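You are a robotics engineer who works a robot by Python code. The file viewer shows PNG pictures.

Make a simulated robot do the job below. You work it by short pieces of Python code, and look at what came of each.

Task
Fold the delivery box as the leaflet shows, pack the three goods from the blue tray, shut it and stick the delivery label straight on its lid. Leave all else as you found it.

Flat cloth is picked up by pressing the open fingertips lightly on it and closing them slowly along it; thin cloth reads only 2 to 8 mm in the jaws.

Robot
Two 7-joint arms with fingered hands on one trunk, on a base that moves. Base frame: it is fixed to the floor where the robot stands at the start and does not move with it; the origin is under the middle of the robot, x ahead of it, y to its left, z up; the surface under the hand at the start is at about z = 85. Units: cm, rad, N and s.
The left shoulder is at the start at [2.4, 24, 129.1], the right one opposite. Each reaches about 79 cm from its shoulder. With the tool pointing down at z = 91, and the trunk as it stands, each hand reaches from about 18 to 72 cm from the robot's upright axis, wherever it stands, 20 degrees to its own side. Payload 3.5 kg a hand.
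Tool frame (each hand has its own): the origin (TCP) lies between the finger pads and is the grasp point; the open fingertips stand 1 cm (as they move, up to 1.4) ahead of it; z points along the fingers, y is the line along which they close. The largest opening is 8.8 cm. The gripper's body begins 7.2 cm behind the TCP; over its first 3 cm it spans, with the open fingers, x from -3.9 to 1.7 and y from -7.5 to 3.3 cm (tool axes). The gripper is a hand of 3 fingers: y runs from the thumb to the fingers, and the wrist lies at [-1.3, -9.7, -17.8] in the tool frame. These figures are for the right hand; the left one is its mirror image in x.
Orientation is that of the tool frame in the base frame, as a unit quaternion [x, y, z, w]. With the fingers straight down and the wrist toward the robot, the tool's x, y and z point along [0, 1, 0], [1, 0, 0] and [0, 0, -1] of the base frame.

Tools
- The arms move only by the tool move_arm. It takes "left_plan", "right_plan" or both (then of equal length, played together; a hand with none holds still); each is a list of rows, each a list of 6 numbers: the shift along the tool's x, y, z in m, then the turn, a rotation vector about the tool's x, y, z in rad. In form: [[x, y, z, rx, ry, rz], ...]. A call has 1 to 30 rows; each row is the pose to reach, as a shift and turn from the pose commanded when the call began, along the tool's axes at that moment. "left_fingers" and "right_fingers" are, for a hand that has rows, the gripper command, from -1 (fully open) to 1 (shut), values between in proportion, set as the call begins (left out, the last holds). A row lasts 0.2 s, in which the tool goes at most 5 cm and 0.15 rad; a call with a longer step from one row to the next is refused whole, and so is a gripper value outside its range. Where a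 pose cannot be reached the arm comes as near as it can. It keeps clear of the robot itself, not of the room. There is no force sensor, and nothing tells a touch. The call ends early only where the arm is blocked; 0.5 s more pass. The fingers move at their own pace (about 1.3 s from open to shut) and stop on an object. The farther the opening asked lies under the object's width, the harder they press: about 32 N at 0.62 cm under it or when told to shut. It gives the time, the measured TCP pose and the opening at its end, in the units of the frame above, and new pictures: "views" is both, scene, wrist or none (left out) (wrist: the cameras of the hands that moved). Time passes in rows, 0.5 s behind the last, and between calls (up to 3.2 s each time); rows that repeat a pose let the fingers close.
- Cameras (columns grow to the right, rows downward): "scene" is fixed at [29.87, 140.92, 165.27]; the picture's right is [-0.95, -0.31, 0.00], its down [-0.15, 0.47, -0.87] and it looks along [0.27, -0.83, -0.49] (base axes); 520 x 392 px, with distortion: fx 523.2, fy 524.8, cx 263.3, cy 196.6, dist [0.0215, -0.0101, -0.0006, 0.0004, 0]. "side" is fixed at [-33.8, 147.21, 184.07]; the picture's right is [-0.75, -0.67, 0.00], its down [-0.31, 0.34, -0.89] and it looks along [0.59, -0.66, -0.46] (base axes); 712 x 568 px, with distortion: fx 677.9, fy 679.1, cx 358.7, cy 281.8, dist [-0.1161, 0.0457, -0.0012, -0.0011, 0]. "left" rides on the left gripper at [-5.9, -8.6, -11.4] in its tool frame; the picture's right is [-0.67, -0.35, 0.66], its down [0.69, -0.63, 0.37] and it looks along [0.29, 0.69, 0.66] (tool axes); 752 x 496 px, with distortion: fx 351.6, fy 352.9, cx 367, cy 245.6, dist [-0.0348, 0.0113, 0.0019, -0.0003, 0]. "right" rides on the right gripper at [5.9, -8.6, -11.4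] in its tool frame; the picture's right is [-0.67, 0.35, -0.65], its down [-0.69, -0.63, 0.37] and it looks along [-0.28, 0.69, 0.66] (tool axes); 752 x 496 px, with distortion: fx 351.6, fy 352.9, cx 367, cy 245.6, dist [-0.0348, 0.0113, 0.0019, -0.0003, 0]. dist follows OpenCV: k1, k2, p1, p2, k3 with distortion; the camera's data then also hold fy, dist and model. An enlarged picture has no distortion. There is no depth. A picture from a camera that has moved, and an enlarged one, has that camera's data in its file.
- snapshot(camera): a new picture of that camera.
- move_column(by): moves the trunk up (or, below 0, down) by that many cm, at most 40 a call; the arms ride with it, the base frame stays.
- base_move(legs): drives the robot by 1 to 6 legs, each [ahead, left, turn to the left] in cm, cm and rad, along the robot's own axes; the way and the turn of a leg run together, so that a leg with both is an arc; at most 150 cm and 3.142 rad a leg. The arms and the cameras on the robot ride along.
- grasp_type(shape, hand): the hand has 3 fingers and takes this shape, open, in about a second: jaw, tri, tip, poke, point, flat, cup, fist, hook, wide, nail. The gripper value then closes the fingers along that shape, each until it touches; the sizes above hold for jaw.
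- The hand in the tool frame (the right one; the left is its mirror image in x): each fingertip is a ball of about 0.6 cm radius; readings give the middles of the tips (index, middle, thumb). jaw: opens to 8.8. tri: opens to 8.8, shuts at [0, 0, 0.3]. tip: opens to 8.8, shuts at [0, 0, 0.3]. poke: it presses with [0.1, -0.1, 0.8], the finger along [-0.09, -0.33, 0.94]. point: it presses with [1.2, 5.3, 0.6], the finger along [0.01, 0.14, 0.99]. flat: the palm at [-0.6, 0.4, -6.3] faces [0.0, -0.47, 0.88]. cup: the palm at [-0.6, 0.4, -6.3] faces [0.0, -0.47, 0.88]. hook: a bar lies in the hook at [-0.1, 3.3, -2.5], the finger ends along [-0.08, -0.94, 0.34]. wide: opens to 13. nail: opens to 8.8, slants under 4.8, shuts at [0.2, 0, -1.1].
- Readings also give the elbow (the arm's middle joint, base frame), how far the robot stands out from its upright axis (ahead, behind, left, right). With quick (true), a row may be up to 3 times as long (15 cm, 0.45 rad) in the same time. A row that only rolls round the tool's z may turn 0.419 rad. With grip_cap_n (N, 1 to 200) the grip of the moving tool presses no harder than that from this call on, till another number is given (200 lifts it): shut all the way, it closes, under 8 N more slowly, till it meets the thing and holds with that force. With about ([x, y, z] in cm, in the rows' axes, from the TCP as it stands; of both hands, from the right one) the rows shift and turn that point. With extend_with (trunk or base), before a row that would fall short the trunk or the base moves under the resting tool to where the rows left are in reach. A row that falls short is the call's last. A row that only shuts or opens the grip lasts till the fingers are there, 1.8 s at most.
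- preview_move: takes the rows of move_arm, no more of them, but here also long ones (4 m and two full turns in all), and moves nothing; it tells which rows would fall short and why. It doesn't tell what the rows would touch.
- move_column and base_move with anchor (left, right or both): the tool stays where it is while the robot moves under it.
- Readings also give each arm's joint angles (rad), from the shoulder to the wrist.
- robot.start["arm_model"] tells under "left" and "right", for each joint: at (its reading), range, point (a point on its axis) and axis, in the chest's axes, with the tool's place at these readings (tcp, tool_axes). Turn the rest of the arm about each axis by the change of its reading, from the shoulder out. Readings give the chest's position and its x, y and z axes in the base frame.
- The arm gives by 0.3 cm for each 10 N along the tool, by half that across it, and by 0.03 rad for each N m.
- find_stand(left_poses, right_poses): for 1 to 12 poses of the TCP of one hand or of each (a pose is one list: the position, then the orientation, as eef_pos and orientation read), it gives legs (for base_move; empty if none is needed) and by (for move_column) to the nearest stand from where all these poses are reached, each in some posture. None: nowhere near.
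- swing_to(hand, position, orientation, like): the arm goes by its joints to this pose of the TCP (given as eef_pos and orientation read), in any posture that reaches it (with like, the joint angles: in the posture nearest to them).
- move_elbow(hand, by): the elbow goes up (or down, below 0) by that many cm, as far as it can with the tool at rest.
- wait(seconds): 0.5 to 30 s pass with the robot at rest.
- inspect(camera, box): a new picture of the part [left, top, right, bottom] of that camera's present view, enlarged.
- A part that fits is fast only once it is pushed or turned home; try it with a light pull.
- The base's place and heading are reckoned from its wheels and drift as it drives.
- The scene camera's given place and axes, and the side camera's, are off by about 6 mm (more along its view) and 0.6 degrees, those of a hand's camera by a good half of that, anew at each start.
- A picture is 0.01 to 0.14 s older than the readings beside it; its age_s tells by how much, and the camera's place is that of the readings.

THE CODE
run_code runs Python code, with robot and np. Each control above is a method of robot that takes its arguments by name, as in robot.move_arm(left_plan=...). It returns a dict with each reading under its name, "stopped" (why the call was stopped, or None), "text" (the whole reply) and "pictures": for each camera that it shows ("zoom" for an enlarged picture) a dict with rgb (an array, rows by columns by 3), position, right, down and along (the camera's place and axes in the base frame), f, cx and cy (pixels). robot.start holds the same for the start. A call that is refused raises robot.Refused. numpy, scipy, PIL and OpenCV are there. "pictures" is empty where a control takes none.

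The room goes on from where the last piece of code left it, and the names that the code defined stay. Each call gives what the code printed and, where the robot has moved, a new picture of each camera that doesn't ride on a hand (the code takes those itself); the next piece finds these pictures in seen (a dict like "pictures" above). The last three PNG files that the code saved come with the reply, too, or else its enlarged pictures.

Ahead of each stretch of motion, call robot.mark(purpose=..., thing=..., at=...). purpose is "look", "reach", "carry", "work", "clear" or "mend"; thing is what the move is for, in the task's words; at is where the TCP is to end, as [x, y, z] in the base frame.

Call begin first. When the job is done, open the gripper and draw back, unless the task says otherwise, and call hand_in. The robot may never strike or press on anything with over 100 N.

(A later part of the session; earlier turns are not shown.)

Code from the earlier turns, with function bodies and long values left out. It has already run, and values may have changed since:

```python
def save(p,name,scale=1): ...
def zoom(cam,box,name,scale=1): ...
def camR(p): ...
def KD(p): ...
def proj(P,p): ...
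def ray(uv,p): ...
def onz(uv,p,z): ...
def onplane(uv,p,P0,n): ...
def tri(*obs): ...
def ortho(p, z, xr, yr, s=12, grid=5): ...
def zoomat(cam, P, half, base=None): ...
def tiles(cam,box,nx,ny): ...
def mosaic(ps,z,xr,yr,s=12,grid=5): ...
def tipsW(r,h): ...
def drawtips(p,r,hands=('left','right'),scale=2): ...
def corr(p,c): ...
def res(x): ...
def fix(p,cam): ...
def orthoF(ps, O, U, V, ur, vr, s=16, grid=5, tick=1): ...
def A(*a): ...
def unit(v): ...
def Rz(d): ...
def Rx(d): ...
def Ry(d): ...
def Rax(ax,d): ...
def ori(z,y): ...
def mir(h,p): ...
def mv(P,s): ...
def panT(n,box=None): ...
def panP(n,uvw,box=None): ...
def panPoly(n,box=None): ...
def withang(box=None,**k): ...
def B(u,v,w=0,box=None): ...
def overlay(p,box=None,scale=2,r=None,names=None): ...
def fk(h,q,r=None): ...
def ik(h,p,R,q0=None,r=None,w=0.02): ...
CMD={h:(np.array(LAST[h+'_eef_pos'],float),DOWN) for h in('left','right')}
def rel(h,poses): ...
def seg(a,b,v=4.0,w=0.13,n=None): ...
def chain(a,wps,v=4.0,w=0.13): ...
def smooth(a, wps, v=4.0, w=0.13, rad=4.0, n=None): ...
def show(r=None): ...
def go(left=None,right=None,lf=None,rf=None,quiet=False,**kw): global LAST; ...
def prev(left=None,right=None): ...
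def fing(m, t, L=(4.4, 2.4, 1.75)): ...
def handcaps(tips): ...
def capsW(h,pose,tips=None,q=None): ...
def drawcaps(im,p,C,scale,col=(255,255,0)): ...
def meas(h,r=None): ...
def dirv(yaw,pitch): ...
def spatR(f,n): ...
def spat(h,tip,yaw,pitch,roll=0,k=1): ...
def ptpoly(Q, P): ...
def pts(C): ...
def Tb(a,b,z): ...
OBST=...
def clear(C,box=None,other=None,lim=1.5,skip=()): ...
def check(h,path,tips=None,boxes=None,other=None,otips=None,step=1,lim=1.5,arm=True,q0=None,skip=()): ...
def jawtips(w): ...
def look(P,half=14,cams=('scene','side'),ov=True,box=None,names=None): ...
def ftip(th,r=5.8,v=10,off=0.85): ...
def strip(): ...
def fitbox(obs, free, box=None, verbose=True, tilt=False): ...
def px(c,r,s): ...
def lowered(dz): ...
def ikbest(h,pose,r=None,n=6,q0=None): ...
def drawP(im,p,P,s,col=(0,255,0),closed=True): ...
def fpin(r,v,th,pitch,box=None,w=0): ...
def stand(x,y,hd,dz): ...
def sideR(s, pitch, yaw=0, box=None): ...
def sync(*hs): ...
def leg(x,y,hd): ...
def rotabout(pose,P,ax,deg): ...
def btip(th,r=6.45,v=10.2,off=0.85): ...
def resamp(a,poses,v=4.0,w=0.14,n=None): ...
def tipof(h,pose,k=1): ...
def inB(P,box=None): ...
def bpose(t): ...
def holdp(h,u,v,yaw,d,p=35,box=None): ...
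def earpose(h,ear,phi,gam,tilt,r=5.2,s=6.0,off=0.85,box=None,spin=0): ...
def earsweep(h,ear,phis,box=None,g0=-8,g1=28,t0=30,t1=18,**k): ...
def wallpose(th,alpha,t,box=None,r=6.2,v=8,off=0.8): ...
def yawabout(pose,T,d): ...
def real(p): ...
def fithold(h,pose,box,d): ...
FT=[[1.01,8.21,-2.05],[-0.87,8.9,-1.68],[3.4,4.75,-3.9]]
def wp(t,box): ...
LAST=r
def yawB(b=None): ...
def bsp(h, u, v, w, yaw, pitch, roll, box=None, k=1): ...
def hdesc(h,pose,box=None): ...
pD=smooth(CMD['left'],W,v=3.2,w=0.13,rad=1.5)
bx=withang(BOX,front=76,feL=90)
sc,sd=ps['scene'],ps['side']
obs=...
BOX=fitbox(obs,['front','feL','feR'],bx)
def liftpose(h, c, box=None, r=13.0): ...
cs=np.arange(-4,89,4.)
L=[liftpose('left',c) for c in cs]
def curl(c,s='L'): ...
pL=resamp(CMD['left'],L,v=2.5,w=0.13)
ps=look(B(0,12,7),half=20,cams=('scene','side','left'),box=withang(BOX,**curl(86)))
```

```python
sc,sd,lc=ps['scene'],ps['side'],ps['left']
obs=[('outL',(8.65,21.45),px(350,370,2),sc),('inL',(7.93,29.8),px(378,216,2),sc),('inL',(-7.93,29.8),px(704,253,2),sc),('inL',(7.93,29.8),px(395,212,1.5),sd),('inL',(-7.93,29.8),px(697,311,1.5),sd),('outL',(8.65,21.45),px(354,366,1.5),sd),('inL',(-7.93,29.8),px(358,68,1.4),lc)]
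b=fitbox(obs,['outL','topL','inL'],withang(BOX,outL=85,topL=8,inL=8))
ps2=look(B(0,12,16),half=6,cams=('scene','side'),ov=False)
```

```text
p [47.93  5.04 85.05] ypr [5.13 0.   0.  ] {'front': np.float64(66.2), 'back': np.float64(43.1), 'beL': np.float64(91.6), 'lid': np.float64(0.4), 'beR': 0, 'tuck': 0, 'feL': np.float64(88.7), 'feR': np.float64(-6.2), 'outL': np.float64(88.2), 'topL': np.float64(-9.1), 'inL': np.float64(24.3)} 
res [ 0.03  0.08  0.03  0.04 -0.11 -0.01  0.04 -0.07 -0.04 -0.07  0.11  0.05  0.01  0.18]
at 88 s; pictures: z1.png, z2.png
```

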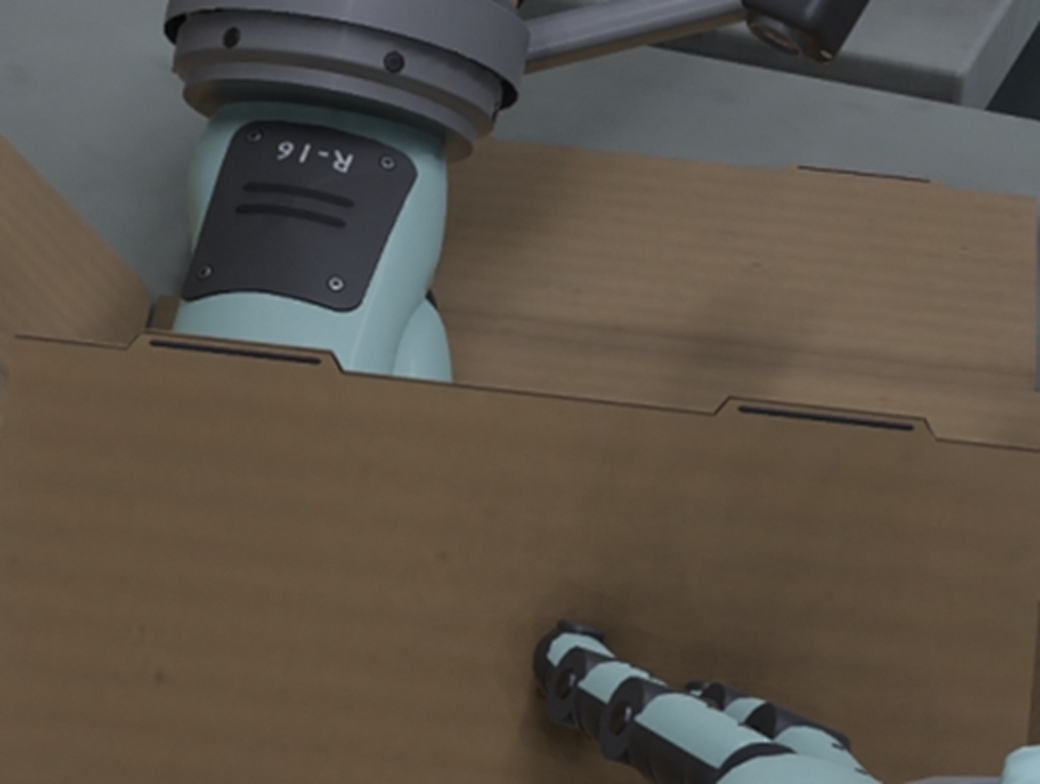

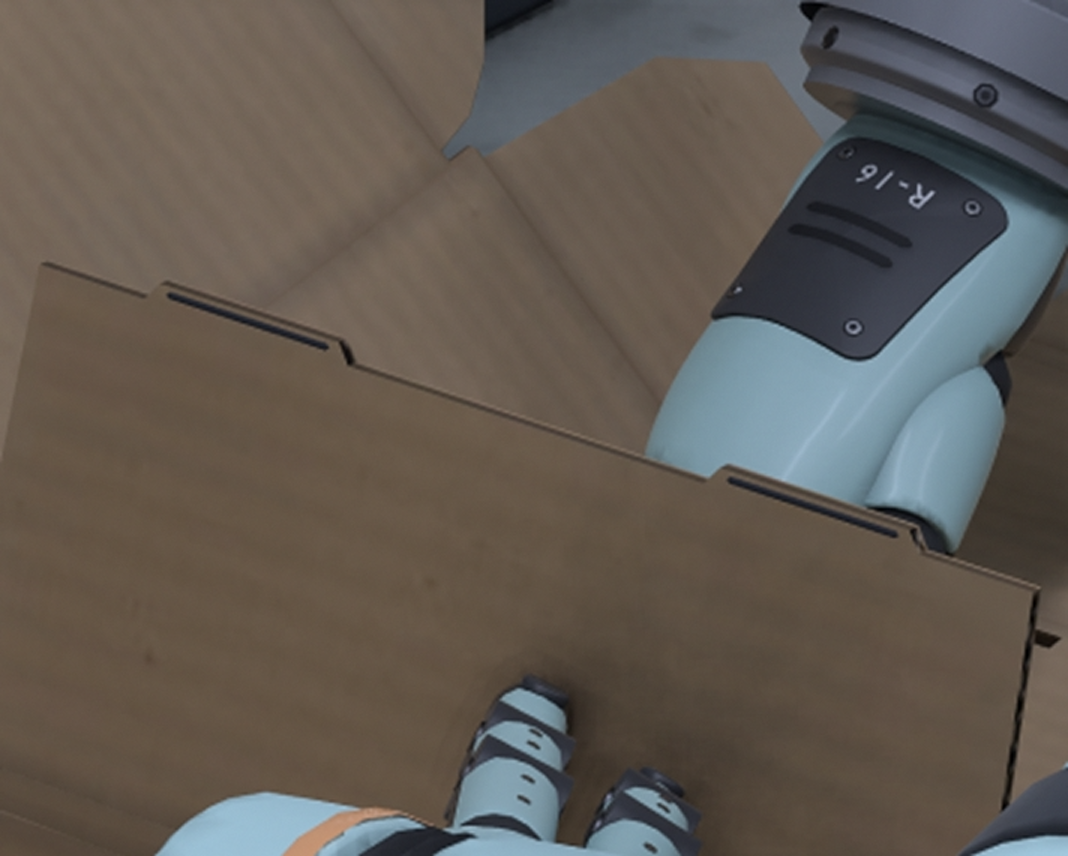

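```python
BOX=withang(BOX,outL=48,topL=3,inL=3)
def epin(th,lam,box=None,r=5.0,s=4.2,up=0,tilt=0):
    b=withang(box,back=th); P=panP('beL',[8.55+r,13.25+s,0],b)
    l=np.radians(lam); R=b['R']*Rx(-tilt)*ori([np.sin(l),0,-np.cos(l)],[0,-1,0])
    return P-R.apply([0,0,0.3+up]),R
JT=jawtips(0.2); JO=jawtips(4)
q=np.array(LAST['left_joint angles'])
for lam in (-26,-15,0):
    p=epin(43,lam); print(lam,inB(p[0]).round(1)); check('left',[p],JO,BOX,other=[meas('right')],q0=q,lim=3,skip=('beL',)); prev(seg(CMD['left'],p,n=6))
for lam in (15,22,30):
    p=epin(91,lam); print(lam,inB(p[0]).round(1)); check('left',[p],JT,withang(BOX,back=91),q0=q,lim=3,skip=('beL',))
print([ (j['range']) for j in robot.start['arm_model']['left']['joints']] if 'joints' in robot.start['arm_model']['left'] else robot.start['arm_model']['left'])
```

```text
-26 [ 9.5 13.1  6.8]
0 [56.2 19.  91.8] back:2.6(middle3) outL:2.0(thumb2) topL:2.6(thumb2) inL:2.9(thumb2)
q [ 0.74  0.91 -0.64  1.48  2.36 -1.69 -0.16]
every row is in reach
left fingertips at the last pose, as now bent (base frame): [[56.9, 11.0, 94.1], [58.6, 10.3, 92.8], [55.3, 14.1, 96.9]]
-15 [ 9.4 13.1  6.8]
0 [56.1 19.  91.8] back:2.7(middle3) outL:2.0(thumb2) topL:2.6(thumb2) inL:2.9(thumb2)
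q [ 0.69  0.98 -0.62  1.66  2.17 -1.51 -0.22]
every row is in reach
left fingertips at the last pose, as now bent (base frame): [[56.4, 10.9, 94.1], [58.3, 10.3, 93.1], [54.3, 14.0, 96.6]]
0 [ 9.3 13.1  6.8]
0 [56.1 19.  91.8] back:2.8(middle3) outL:2.0(thumb2) topL:2.5(thumb2) inL:2.9(thumb2)
q [ 0.6   1.05 -0.6   1.88  1.87 -1.3  -0.25]
every row is in reach
left fingertips at the last pose, as now bent (base frame): [[55.7, 10.9, 93.9], [57.8, 10.2, 93.4], [53.1, 13.9, 95.8]]
15 [ 4.2 13.1  5.2]
0 [50.9 18.5 90.3] back:2.6(middle3) lid:2.9(middle2) outL:2.3(thumb2) inL:1.0(body) flL:2.2(body)
q [ 0.38  1.1  -0.59  2.22  1.36 -1.11 -0.12]
22 [ 4.2 13.1  5.2]
0 [50.9 18.5 90.3] back:2.6(middle3) outL:2.3(thumb2) inL:0.1(body)
q [ 0.31  1.07 -0.56  2.28  1.18 -1.1  -0.1 ]
30 [ 4.1 13.1  5.2]
0 [50.9 18.5 90.2] back:2.7(middle3) feL:2.7(body) outL:2.3(thumb2) inL:-0.7(body)
q [ 0.21  1.01 -0.52  2.34  0.98 -1.1  -0.13]
{'at': [0.36093, -0.06318, -0.35675, 2.24955, 0.82781, -2.5974, 1.38806], 'range': [[-1.15192, 2.96706], [-0.40143, 2.56563], [-2.56563, 2.56563], [0.03491, 2.51327], [-2.86234, 2.86234], [-2.86234, 2.86234], [-3.00197, 3.00197]], 'point': [[3.79, 17.39, 0.1], [4.49, 24.09, 0.22], [7.49, 23.35, -8.27], [16.89, 20.35, -27.12], [23.16, 16.67, -20.87], [31.71, 10.96, -4.37], [35.12, 10.95, -8.68]], 'axis': [[0.0005, -0.9555, -0.2949], [0.935, -0.1042, 0.339], [-0.3317, 0.0815, 0.9399], [-0.4441, -0.8924, -0.0793], [-0.4395, 0.2942, -0.8487], [-0.9779, -0.1575, -0.1375], [-0.6217, 0.0005, 0.7833]], 'slides': [False, False, False, False, False, False, False], 'tcp': [41.84, 9.68, -21.9], 'tool_axes': [[-0.0001, 1.0, -0.0007], [0.9997, 0.0001, 0.0251], [0.0251, -0.0007, -0.9997]]}
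at 88 s; pictures: scene, side
```

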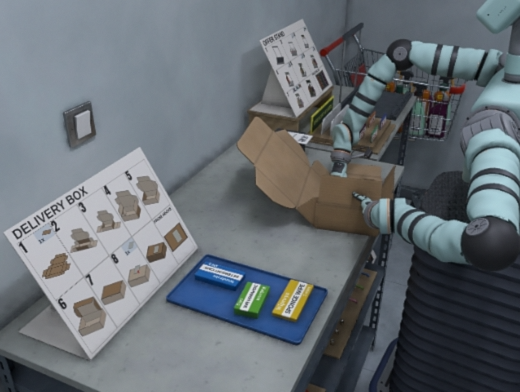

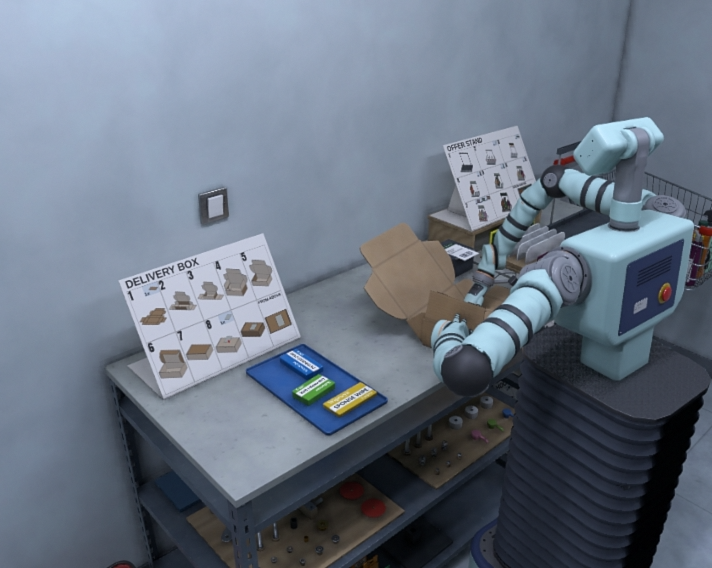

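```python
pre=epin(43,-20,up=7)
W=[bsp('left',-1.5,19,12.6,-68,16,20),bsp('left',-1,24.5,13.6,-70,18,18),bsp('left',1,26,16.5,-74,22,14),bsp('left',6,18,18.5,-84,32,0),pre]
pP=smooth(CMD['left'],W,v=4,w=0.13,rad=3); print(len(pP),hdesc('left',pre))
check('left',pP,FT,BOX,other=[meas('right')],q0=np.array(LAST['left_joint angles']),lim=2)
r=prev(pP)
```

```text
11 (array([13.2,  4.3, 14.6]), -105, 35, -25)
0 [42.7 29.8 92.9] inL:-0.7(thumb2)
1 [42.6 33.1 93.4] inL:-0.3(thumb2)
2 [42.9 36.5 94.7] inL:0.5(index3)
3 [44.3 37.9 97. ] 
4 [46.  36.7 98.7] 
5 [ 48.2  33.9 100. ] 
6 [ 50.1  31.3 100.7] 
7 [ 52.3  28.2 100.3] 
8 [54.4 25.1 99.7] 
9 [56.4 22.3 99.1] 
10 [58.5 19.2 98.4] 
q [ 0.91  1.04 -0.73  1.54  2.43 -1.62 -0.16]
every row is in reach
left fingertips at the last pose, as now bent (base frame): [[59.0, 11.2, 100.7], [60.8, 10.5, 99.6], [57.1, 14.3, 103.3]]
at 88 s; pictures: scene, side
```

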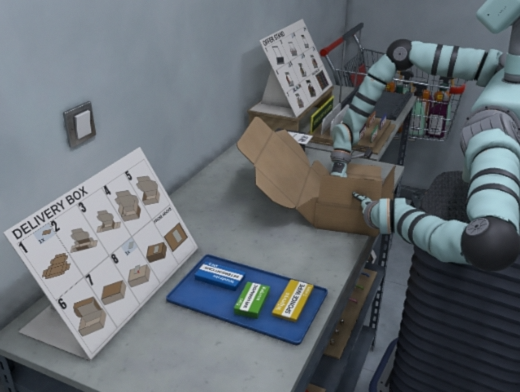

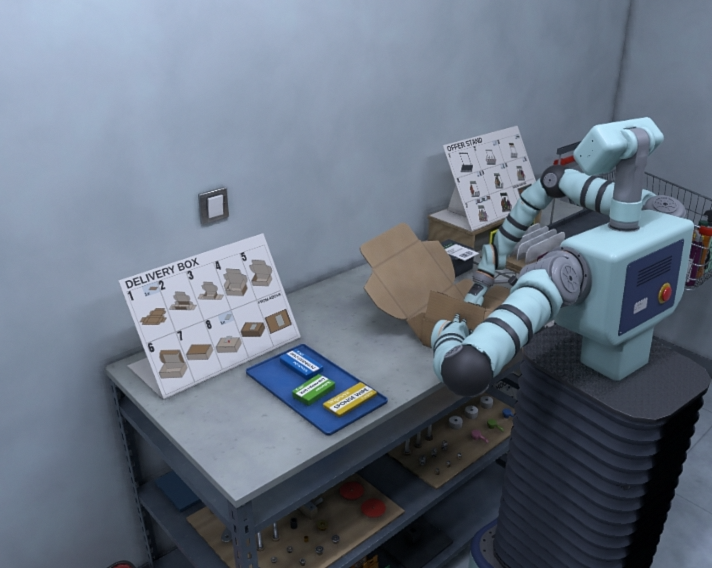

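```python
robot.mark(purpose='reach',thing='back-left ear of the delivery box',at=[float(v) for v in epin(43,-20)[0]])
r=go(pP,quiet=True)
r=robot.grasp_type(shape='jaw',hand='left'); LAST=r; show(r)
ps=look(B(3,12,6),half=20,cams=('scene','side','left'))
```

```text
left [58.43 19.02 98.45] err [-0.12 -0.16  0.06] rot [ 0.09 -0.17 -0.03] w 8.42 elb [42.25, 47.34, 113.14] q [ 0.89  1.06 -0.7   1.57  2.42 -1.62 -0.14] 
   tips [[-0.61, 5.01, 0.2], [0.93, 5.17, 0.34], [-1.04, -4.17, 0.36]]
right [52.2  -1.8  83.36] err [ 0.32 -0.14  1.09] rot [ 3.41 -1.3  -0.09] w 0.0 elb [40.58, -19.59, 125.09] q [ 1.83  0.29 -2.52  1.4   0.66  0.61  0.79] 
   tips [[0.99, 8.26, -2.27], [-0.89, 9.2, -1.95], [3.34, 4.67, -3.85]]
t 92.7 stopped None chest [9.3, 7.28, 120.72] base [9.58, 7.03, -0.204]
at 93 s; pictures: scene, side, z1.png, z2.png, z3.png
```

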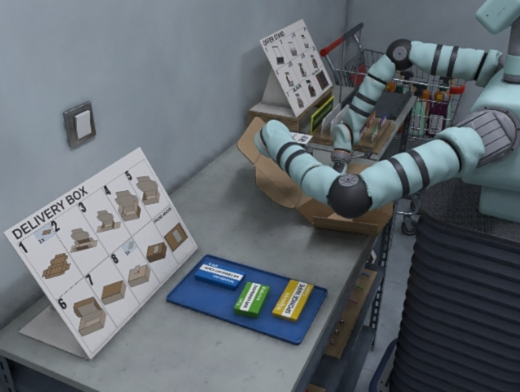

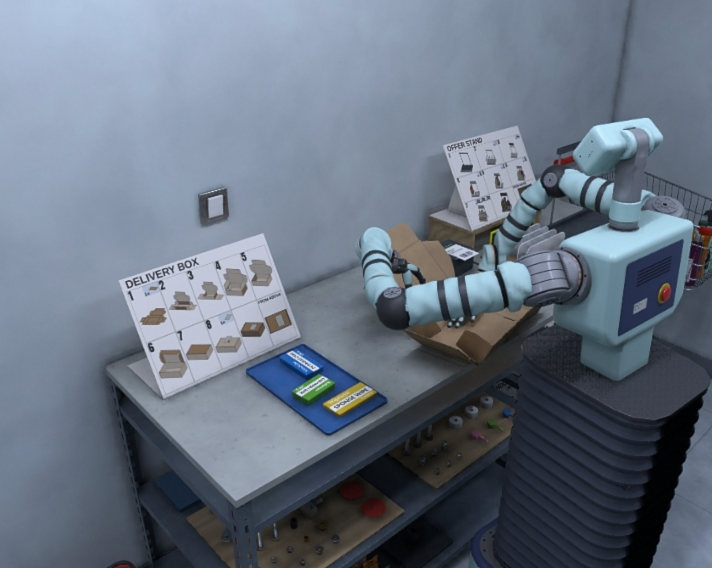

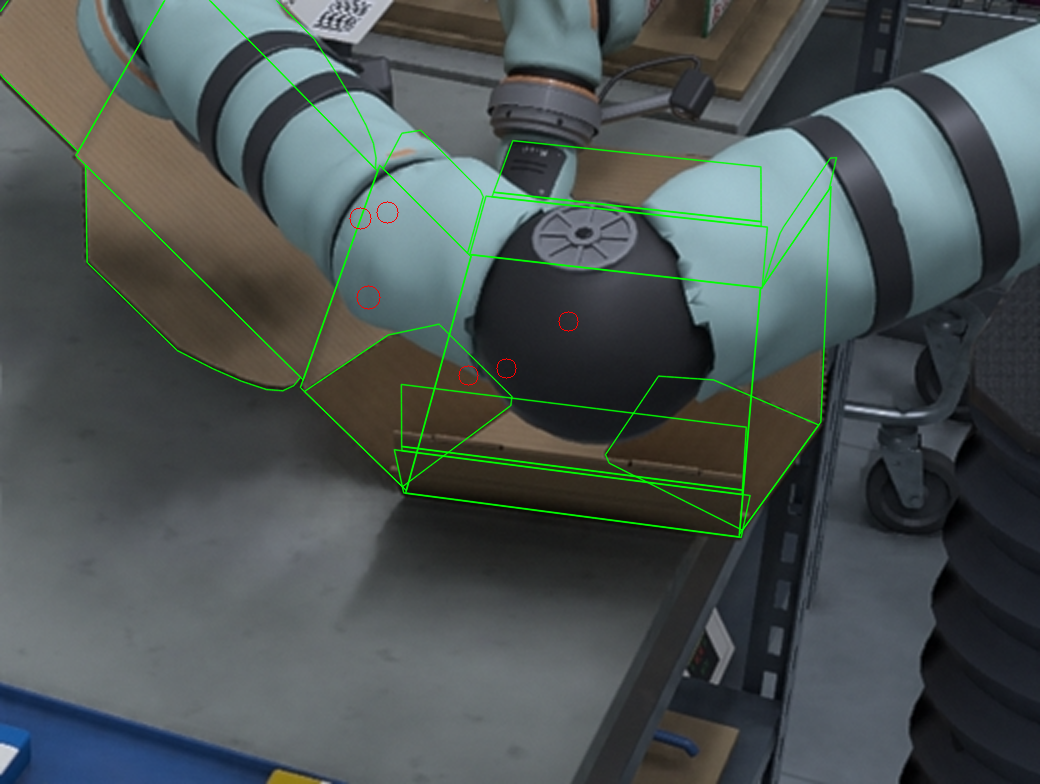

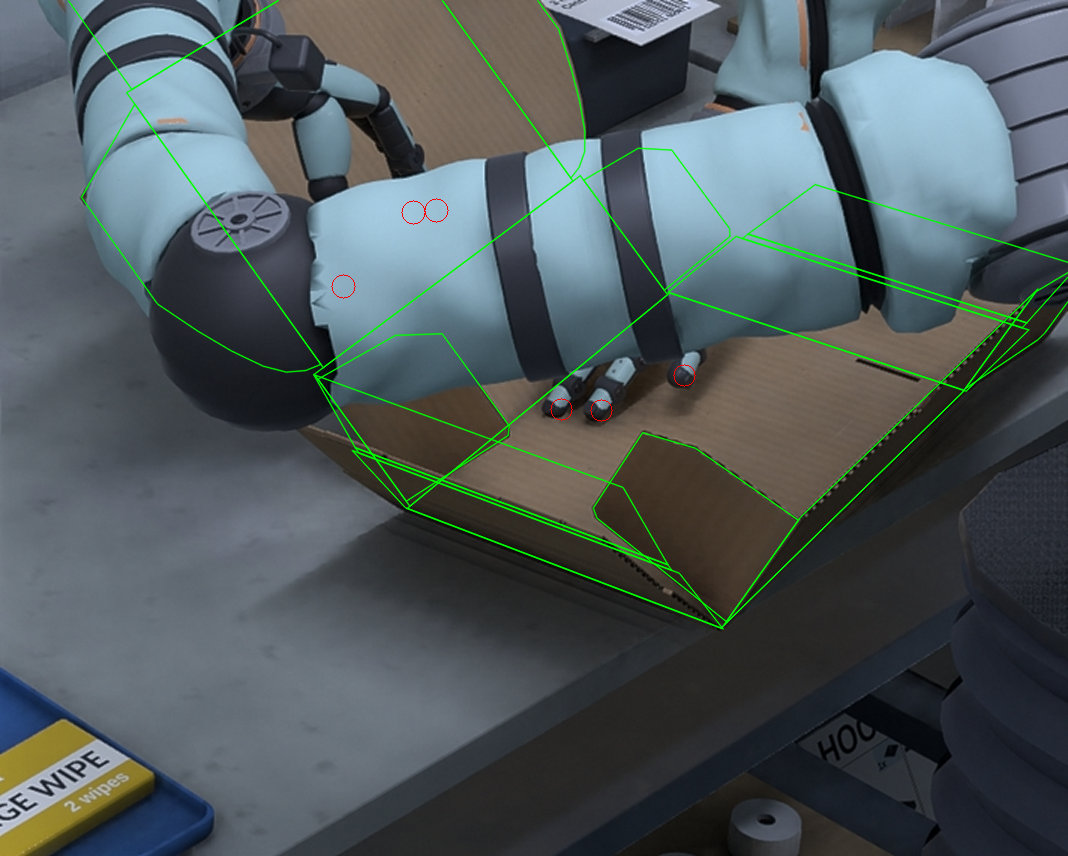

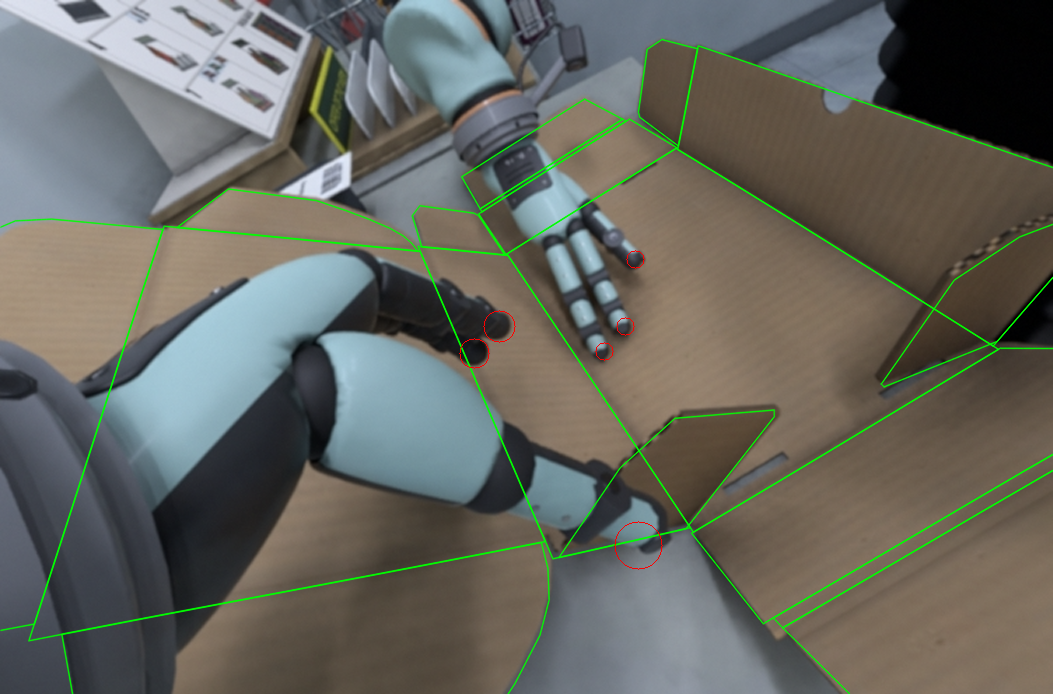

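```python
ps=look(A(58,-48,92),half=22,cams=('scene','side','left'),ov=False)
```

```text
at 93 s; pictures: z1.png, z2.png, z3.png
```

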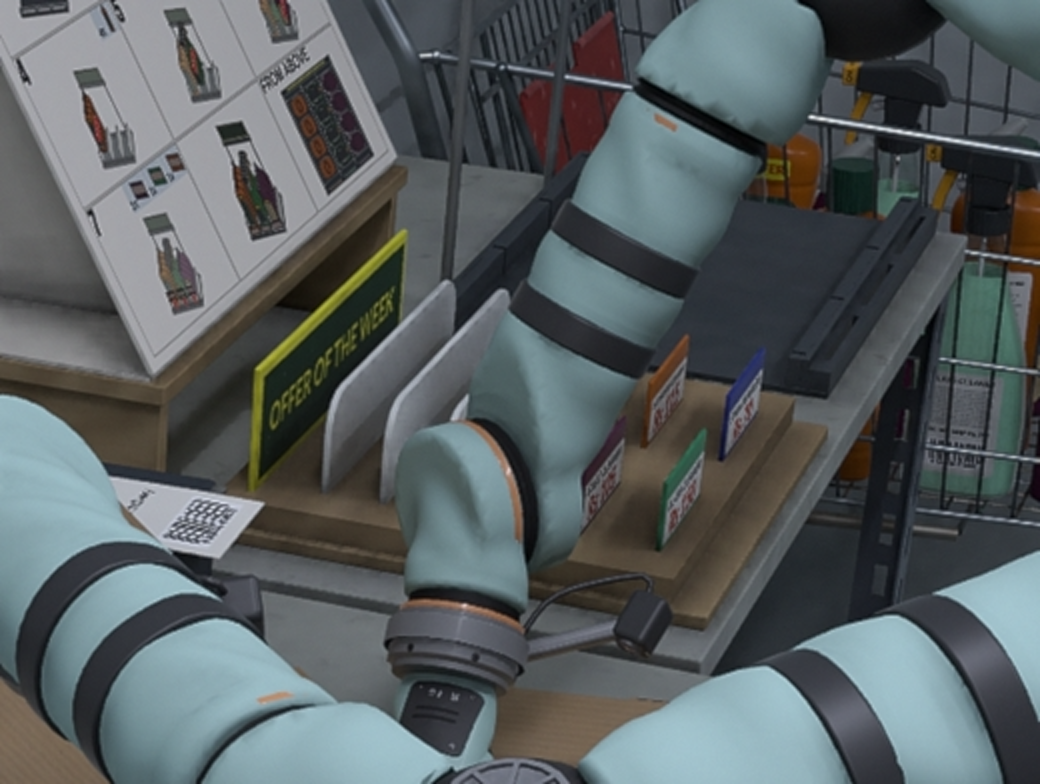

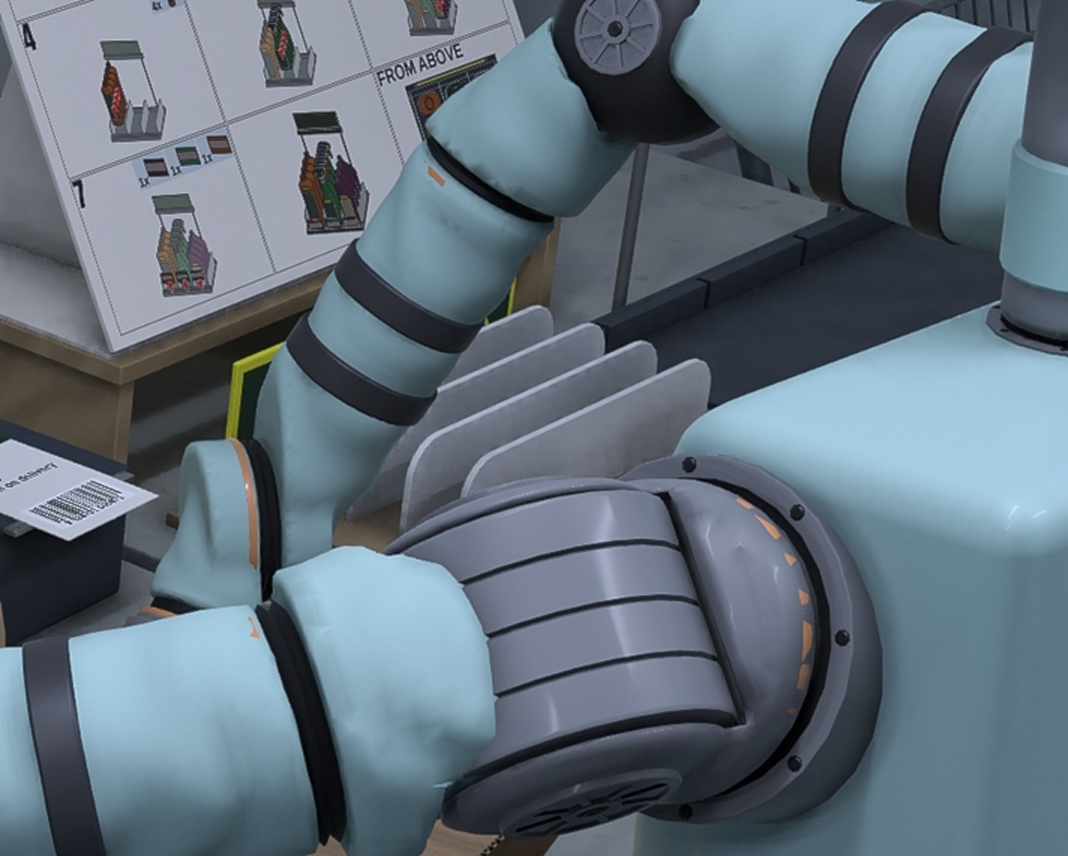

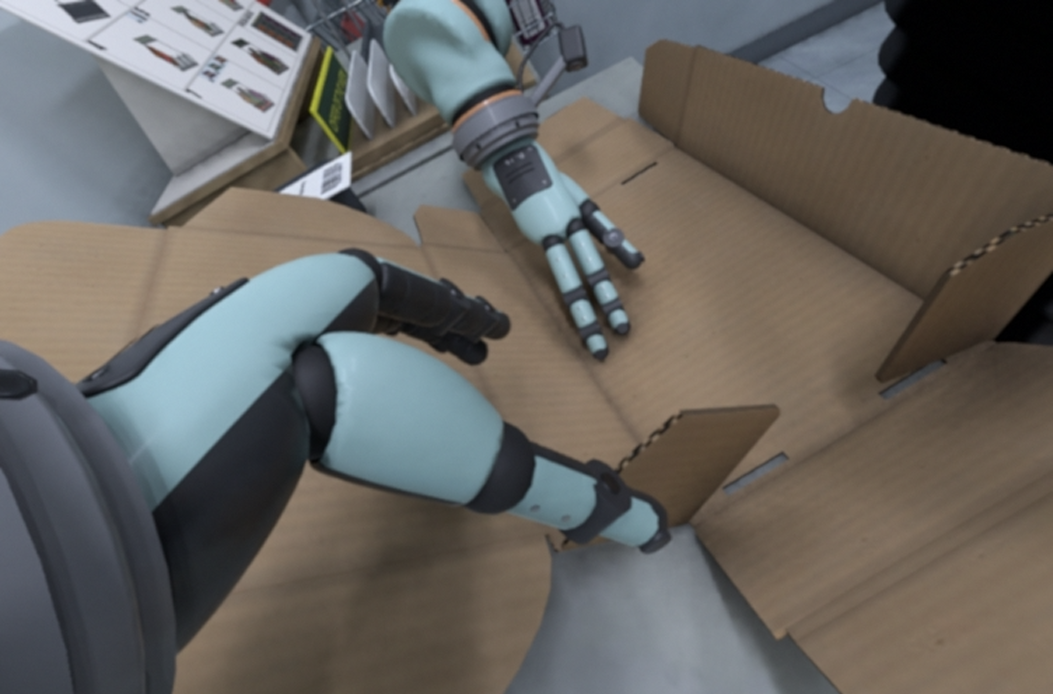

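```python
sc,sd,lc=ps['scene'],ps['side'],ps['left']
def T3(*a): return tri([(px(c,r,s),p) for c,r,s,p in a])
try:
    print('sign top near',T3((256,371,2,sc),(235,364,1.5,sd),(311,109,1.4,lc)))
    print('label near-left',T3((218,560,2,sc),(67,541,1.5,sd)))
    print('label near-right',T3((265,503,2,sc),(159,495,1.5,sd),(351,153,1.4,lc)))
    print('div1 bottom',T3((325,490,2,sc),(370,138,1.4,lc)))
    print('shelf corner',T3((152,378,2,sc),(113,352,1.5,sd),(272,139,1.4,lc)))
except Exception as e: print(e)
for nm,c,r_,z in (('base front-left bottom',706,630,84.95),('nb table corner',705,668,84.95),('base top front-left',668,590,88),('green card bottom',658,549,88),('purple',582,533,88),('div1',325,490,88),('sign',252,490,88)):
    print(nm,onz(px(c,r_,2),sc,z))
```

```text
too many values to unpack (expected 2)
base front-left bottom [ 45.17 -35.18  84.95]
nb table corner [ 44.58 -30.49  84.95]
base top front-left [ 47.15 -32.79  88.  ]
green card bottom [ 48.43 -37.92  88.  ]
purple [ 52.62 -38.71  88.  ]
div1 [ 67.07 -39.94  88.  ]
sign [ 70.89 -38.61  88.  ]
at 93 s; pictures: none, as the robot has not moved
```

```python
def T3(*a): return tri(*[(px(c,r,s),p) for c,r,s,p in a])
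print('sign top near',T3((256,371,2,sc),(235,364,1.5,sd),(311,109,1.4,lc)))
print('label near-left',T3((218,560,2,sc),(67,541,1.5,sd)))
print('label near-right',T3((265,503,2,sc),(159,495,1.5,sd),(351,153,1.4,lc)))
print('div1 bottom',T3((325,490,2,sc),(370,138,1.4,lc)))
print('shelf corner',T3((152,378,2,sc),(113,352,1.5,sd),(272,139,1.4,lc)))
```

```text
sign top near (array([ 71.18, -39.9 ,  94.5 ]), [0.13912190195713725, 0.055965141997447336, 0.14757701935147108])
label near-left (array([ 68.14, -19.57,  92.22]), [0.019926247043395483, 0.01992624704338171])
label near-right (array([ 67.65, -27.33,  92.16]), [0.06681533364322996, 0.10828245255007206, 0.15894339525659384])
div1 bottom (array([ 67.09, -40.1 ,  87.93]), [0.006703565663688396, 0.006703565663677032])
shelf corner (array([ 75.97, -35.38,  95.18]), [0.07794883540027274, 0.12598806515850117, 0.09809258454392158])
at 93 s; pictures: none, as the robot has not moved
```

```python
RT=OBST['table'][1]
OBST['standbase']=(A(58,-49,86.5),RT,A(14.5,14.5,1.6)); OBST['items']=(A(58.5,-52,92),RT,A(12.5,13.3,4.2)); OBST['shelf']=(A(87,-56,105),RT,A(13,20,20)); OBST['label']=(A(73.3,-24,92.2),RT,A(5.5,4,0.2)); OBST['nbtable']=(A(72,-80,81),RT,A(31,46,4))
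BOX=withang(BOX,outL=41,topL=2,inL=2)
g=epin(43,-22)
pP=seg(CMD['left'],g,v=2.5)
check('left',pP,jawtips(3),BOX,other=[meas('right')],q0=np.array(LAST['left_joint angles']),lim=2)
robot.mark(purpose='reach',thing='back-left ear of the delivery box',at=[float(v) for v in g[0]])
r=go(pP,lf=0.35,quiet=True)
r=go([g],lf=1,grip_cap_n=28)
print([panT('beL')[1].inv().apply(T-panT('beL')[0]).round(2) for T in tipsW(LAST,'left')])
ps=look(B(8,12,6),half=14,cams=('left','right'))
```

```text
0 [57.8 19.1 96.2] 
1 [57. 19. 94.] beL:1.3(index3)
2 [56.2 19.  91.8] beL:1.4(thumb2)
q [ 0.76  0.99 -0.72  1.56  2.32 -1.54 -0.23]
left [55.82 19.05 91.69] err [-0.35  0.08 -0.12] rot [ 0.32 -0.18  0.06] w 0.03 elb [40.38, 47.56, 109.67] q [ 0.75  1.   -0.72  1.58  2.32 -1.53 -0.23] 
   tips [[-0.55, 0.1, 0.32], [0.9, 0.42, 0.22], [0.0, -0.7, 0.15]]
right [52.21 -1.8  83.36] err [ 0.33 -0.14  1.09] rot [ 3.41 -1.3  -0.09] w 0.0 elb [40.58, -19.59, 125.09] q [ 1.83  0.29 -2.52  1.4   0.66  0.61  0.79] 
   tips [[0.99, 8.26, -2.27], [-0.89, 9.2, -1.95], [3.34, 4.67, -3.85]]
t 95.5 stopped None chest [9.3, 7.29, 120.72] base [9.58, 7.03, -0.204]
[array([12.97, 18.08, -0.03]), array([13.68, 16.82,  0.32]), array([13.36, 17.63, -0.82])]
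at 96 s; pictures: scene, side, z1.png, z2.png
```

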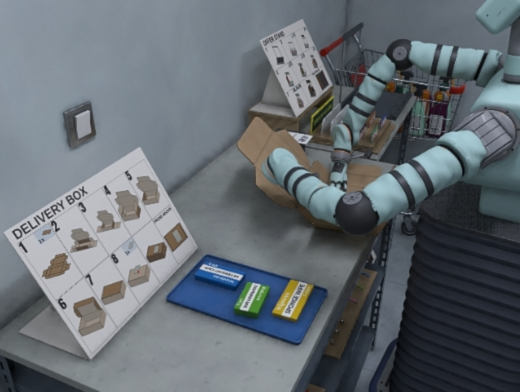

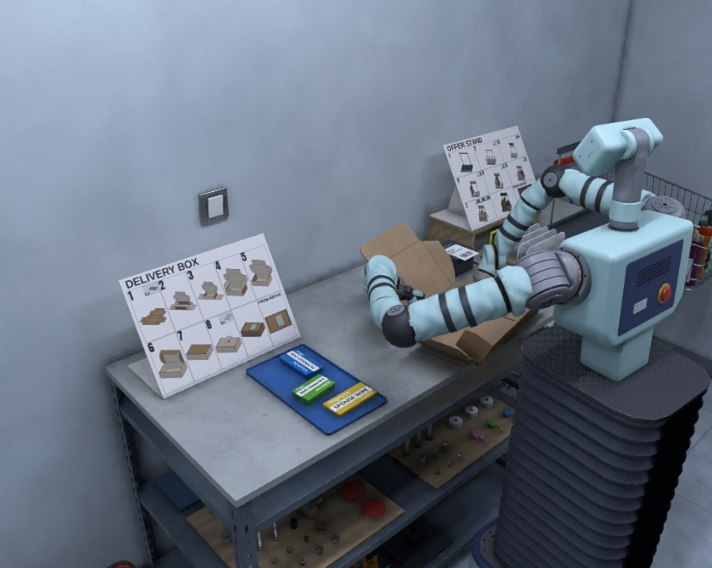

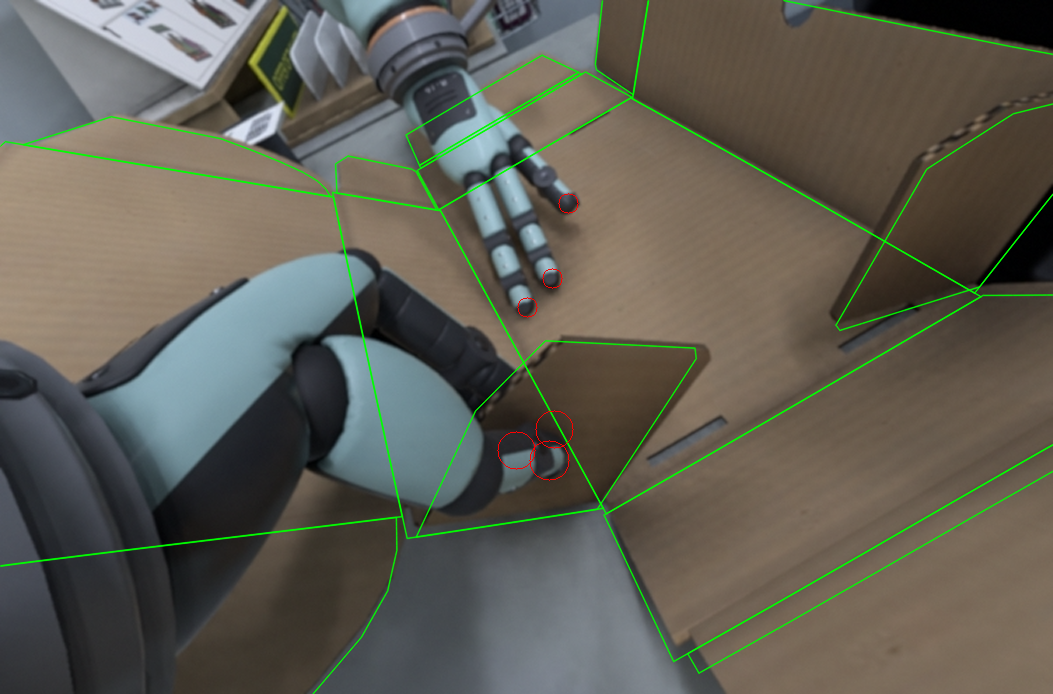

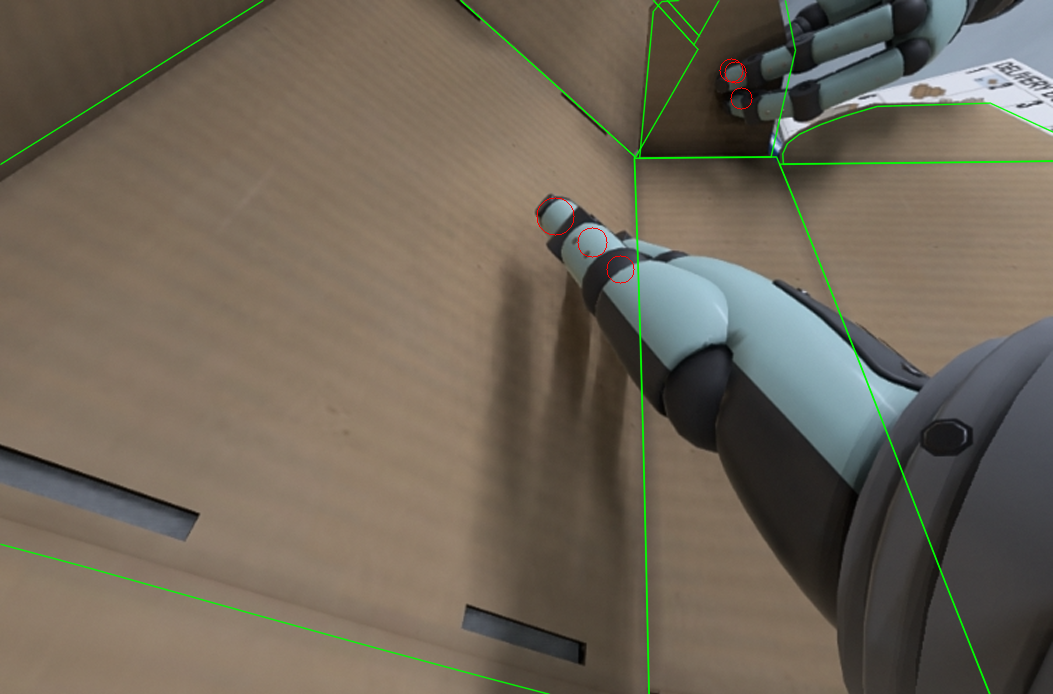

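```python
B0=withang(BOX)
def boxmove(b,piv,dyaw,d):
    P=B(*piv,box=b); r=Rz(dyaw); n=withang(b); n['p']=P+r.apply(b['p']-P)+np.array(d,float); n['R']=r*b['R']; return n
def ss(x): x=np.clip(x,0,1); return x*x*(3-2*x)
DY,DD=-14.5,A(0.3,6.0,0)
BE=withang(boxmove(B0,(8.55,13.25,0),DY,DD),back=88); print(BE['p'],yawB(BE))
for v in (-21,-25,-27,-29):
    us=np.linspace(-10,0,101); P=np.array([B(u,v,0,BE) for u in us]); i=np.argmin(abs(P[:,0]-38.37-0.107*P[:,1])); print(v,'table edge u',round(us[i],1))
def rp(u,v,w,box,yaw=82,pitch=38,roll=0): return spat('right',B(u,v,w,box),yawB(box)+yaw,pitch,roll)
for u in (-2.5,-3,-3.5,-4,-4.5):
    p=rp(u,-7,1.9,B0); print(u,inB(p[0]+p[1].apply(FT[2]),B0).round(1),clear(capsW('right',p,FT),B0,lim=2.5))
print(hdesc('right',CMD['right']))
```

```text
[44.97 13.32 85.05] -9.367838010460657
-21 table edge u -4.0
-25 table edge u -3.7
-27 table edge u -3.6
-29 table edge u -3.5
-2.5 [ -7.3 -10.4   4.2] floor:1.3(middle3) front:2.1(thumb2) table:1.5(middle3)
-3 [ -7.8 -10.4   4.2] floor:1.3(middle3) front:1.7(thumb2) table:1.5(middle3)
-3.5 [ -8.3 -10.4   4.2] floor:1.3(middle3) front:1.2(thumb2) feR:2.1(thumb2) table:1.5(middle3)
-4 [ -8.8 -10.4   4.2] floor:1.3(middle3) front:0.7(thumb2) feR:1.7(thumb2) table:1.5(middle3)
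-4.5 [ -9.3 -10.4   4.2] floor:1.3(middle3) front:0.3(thumb2) feR:1.3(thumb2) table:1.5(middle3)
(array([ 6.4,  1.3, -1.5]), 81, 39, 8)
at 96 s; pictures: none, as the robot has not moved
```

```python
def grasp_rel(h,pan,box): p,R_=panT(pan,box); m=meas(h); return R_.inv().apply(m[0]-p),R_.inv()*m[1]
def grasp_abs(G,pan,box): p,R_=panT(pan,box); return p+R_.apply(G[0]),R_*G[1]
GL=grasp_rel('left','beL',withang(B0,back=43.5,beL=90.5))
N=11; bs=[]; PLs=[]; PRs=[]
for i in range(1,N+1):
    f=float(np.clip((i-5)/6,0,1)); f=0.5*f+0.5*ss(f); a=np.interp(i,[1,9],[43.5,87])
    b=withang(boxmove(B0,(8.55,13.25,0),DY*f,DD*f),back=a,beL=90.5); bs.append(b); PLs.append(grasp_abs(GL,'beL',b))
    u=np.interp(i,[1,2,5,7],[6.6,4.4,-4.2,-5.2]); v=np.interp(i,[1,2,5],[1.0,-1,-7]); w=np.interp(i,[1,2,5],[1.6,2.4,1.7])
    PRs.append(rp(u,v,w,b,81,np.interp(i,[1,5],[39,36]),np.interp(i,[1,5],[8,0])))
check('right',PRs,FT,bs,other=PLs,otips=JT,q0=np.array(LAST['right_joint angles']),lim=2,skip=('table',))
check('left',PLs,JT,bs,q0=np.array(LAST['left_joint angles']),lim=2,skip=('beL',),step=2)
r=prev(PLs,PRs)
def steps(h,P): 
    Q=[CMD[h]]+P; return max(np.linalg.norm(a[0]-b[0]) for a,b in zip(Q,Q[1:])),max(np.linalg.norm((a[1].inv()*b[1]).as_rotvec()) for a,b in zip(Q,Q[1:]))
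print(steps('left',PLs),steps('right',PRs))
```

```text
0 [52.1 -2.  85.4] floor:1.0(middle3) back:1.8(middle3)
1 [50.3 -4.2 86. ] floor:1.8(middle3)
2 [47.8 -6.5 85.6] floor:1.5(middle3)
3 [45.4 -8.7 85.3] floor:1.3(middle3)
4 [ 42.9 -11.   84.9] floor:1.1(middle3) front:0.3(thumb2) feR:1.2(thumb2)
5 [41.6 -9.9 84.9] floor:1.1(middle3) front:-0.1(thumb2) feR:0.8(thumb2)
6 [39.8 -8.2 84.9] floor:1.1(middle3) front:-0.6(thumb2) feR:0.4(thumb2)
7 [38.4 -6.1 84.9] floor:1.1(middle3) front:-0.6(thumb2) feR:0.4(thumb2)
8 [37.  -4.  84.9] floor:1.1(middle3) front:-0.6(thumb2) feR:0.4(thumb2)
9 [35.9 -2.1 84.9] floor:1.1(middle3) front:-0.6(thumb2) feR:0.4(thumb2)
10 [35.1 -0.8 84.9] floor:1.1(middle3) front:-0.6(thumb2) feR:0.4(thumb2)
q [ 1.34  0.81 -1.88  2.25  0.61 -0.63  0.95]
0 [55.8 19.  91.7] 
2 [54.6 18.9 91.7] 
4 [53.3 18.8 91.4] 
6 [52.2 20.7 90.9] 
8 [51.3 23.6 90.3] 
10 [51.5 25.7 90.3] 
q [ 0.12  1.23 -0.33  2.15  1.73 -1.01 -0.82]
every row is in reach
left fingertips at the last pose, as now bent (base frame): [[51.0, 25.6, 89.8], [52.3, 25.2, 90.4], [51.6, 26.3, 90.1]]
right fingertips at the last pose, as now bent (base frame): [[36.8, 7.3, 87.5], [38.9, 7.6, 87.2], [33.4, 4.6, 89.0]]
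(np.float64(1.5640741207191797), np.float64(0.10799093065333858)) (np.float64(3.3646596547161507), np.float64(0.0515518547579808))
at 96 s; pictures: scene, side
```

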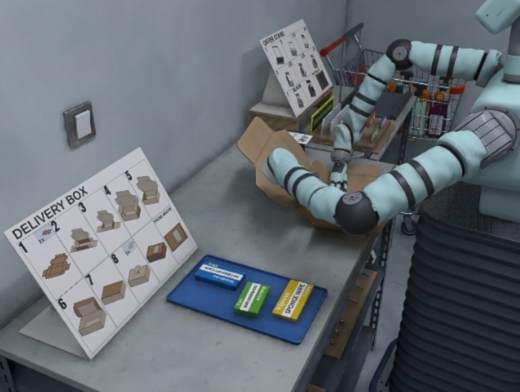

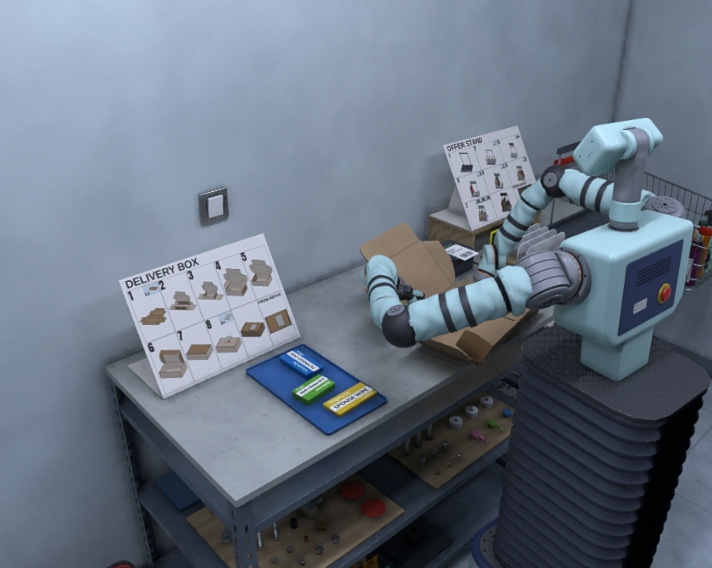

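```python
DD=A(0.9,6.0,0); bs=[]; PLs=[]; PRs=[]
for i in range(1,N+1):
    f=float(np.clip((i-5)/6,0,1)); f=0.5*f+0.5*ss(f); a=np.interp(i,[1,9],[43.5,87])
    b=withang(boxmove(B0,(8.55,13.25,0),DY*f,DD*f),back=a,beL=90.5); bs.append(b); PLs.append(grasp_abs(GL,'beL',b))
    u=np.interp(i,[1,2,5,7],[6.6,4.4,-4.2,-5.2]); v=np.interp(i,[1,2,5],[1.0,-1,-7]); w=np.interp(i,[1,2,5],[1.6,2.4,1.7])
    PRs.append(rp(u,v,w,b,81,np.interp(i,[1,5],[39,36]),np.interp(i,[1,5],[8,0])))
robot.mark(purpose='work',thing='back wall of the delivery box',at=[float(v) for v in PLs[-1][0]])
r=go(PLs,PRs); BOX=bs[-1]
ps=look(B(2,0,8),half=30,cams=('scene','side','left','right'))
```

```text
left [52.09 25.66 90.45] err [ 0.04 -0.02  0.2 ] rot [-0.07 -0.27 -0.09] w 0.03 elb [28.16, 56.89, 110.86] q [ 0.15  1.27 -0.37  2.15  1.74 -0.96 -0.85] 
   tips [[-0.55, 0.1, 0.32], [1.06, 0.46, 0.29], [0.2, -0.66, 0.21]]
right [35.65 -1.   85.27] err [-0.08 -0.22  0.39] rot [-0.57  0.37 -0.38] w 0.0 elb [34.63, -35.15, 118.24] q [ 1.41  0.79 -1.93  2.24  0.58 -0.6   1.04] 
   tips [[0.99, 8.26, -2.27], [-0.88, 8.88, -1.59], [3.4, 4.72, -3.96]]
t 98.4 stopped None chest [9.36, 7.21, 120.85] base [9.58, 7.03, -0.204]
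at 98 s; pictures: scene, side, z2.png, z3.png, z4.png
```

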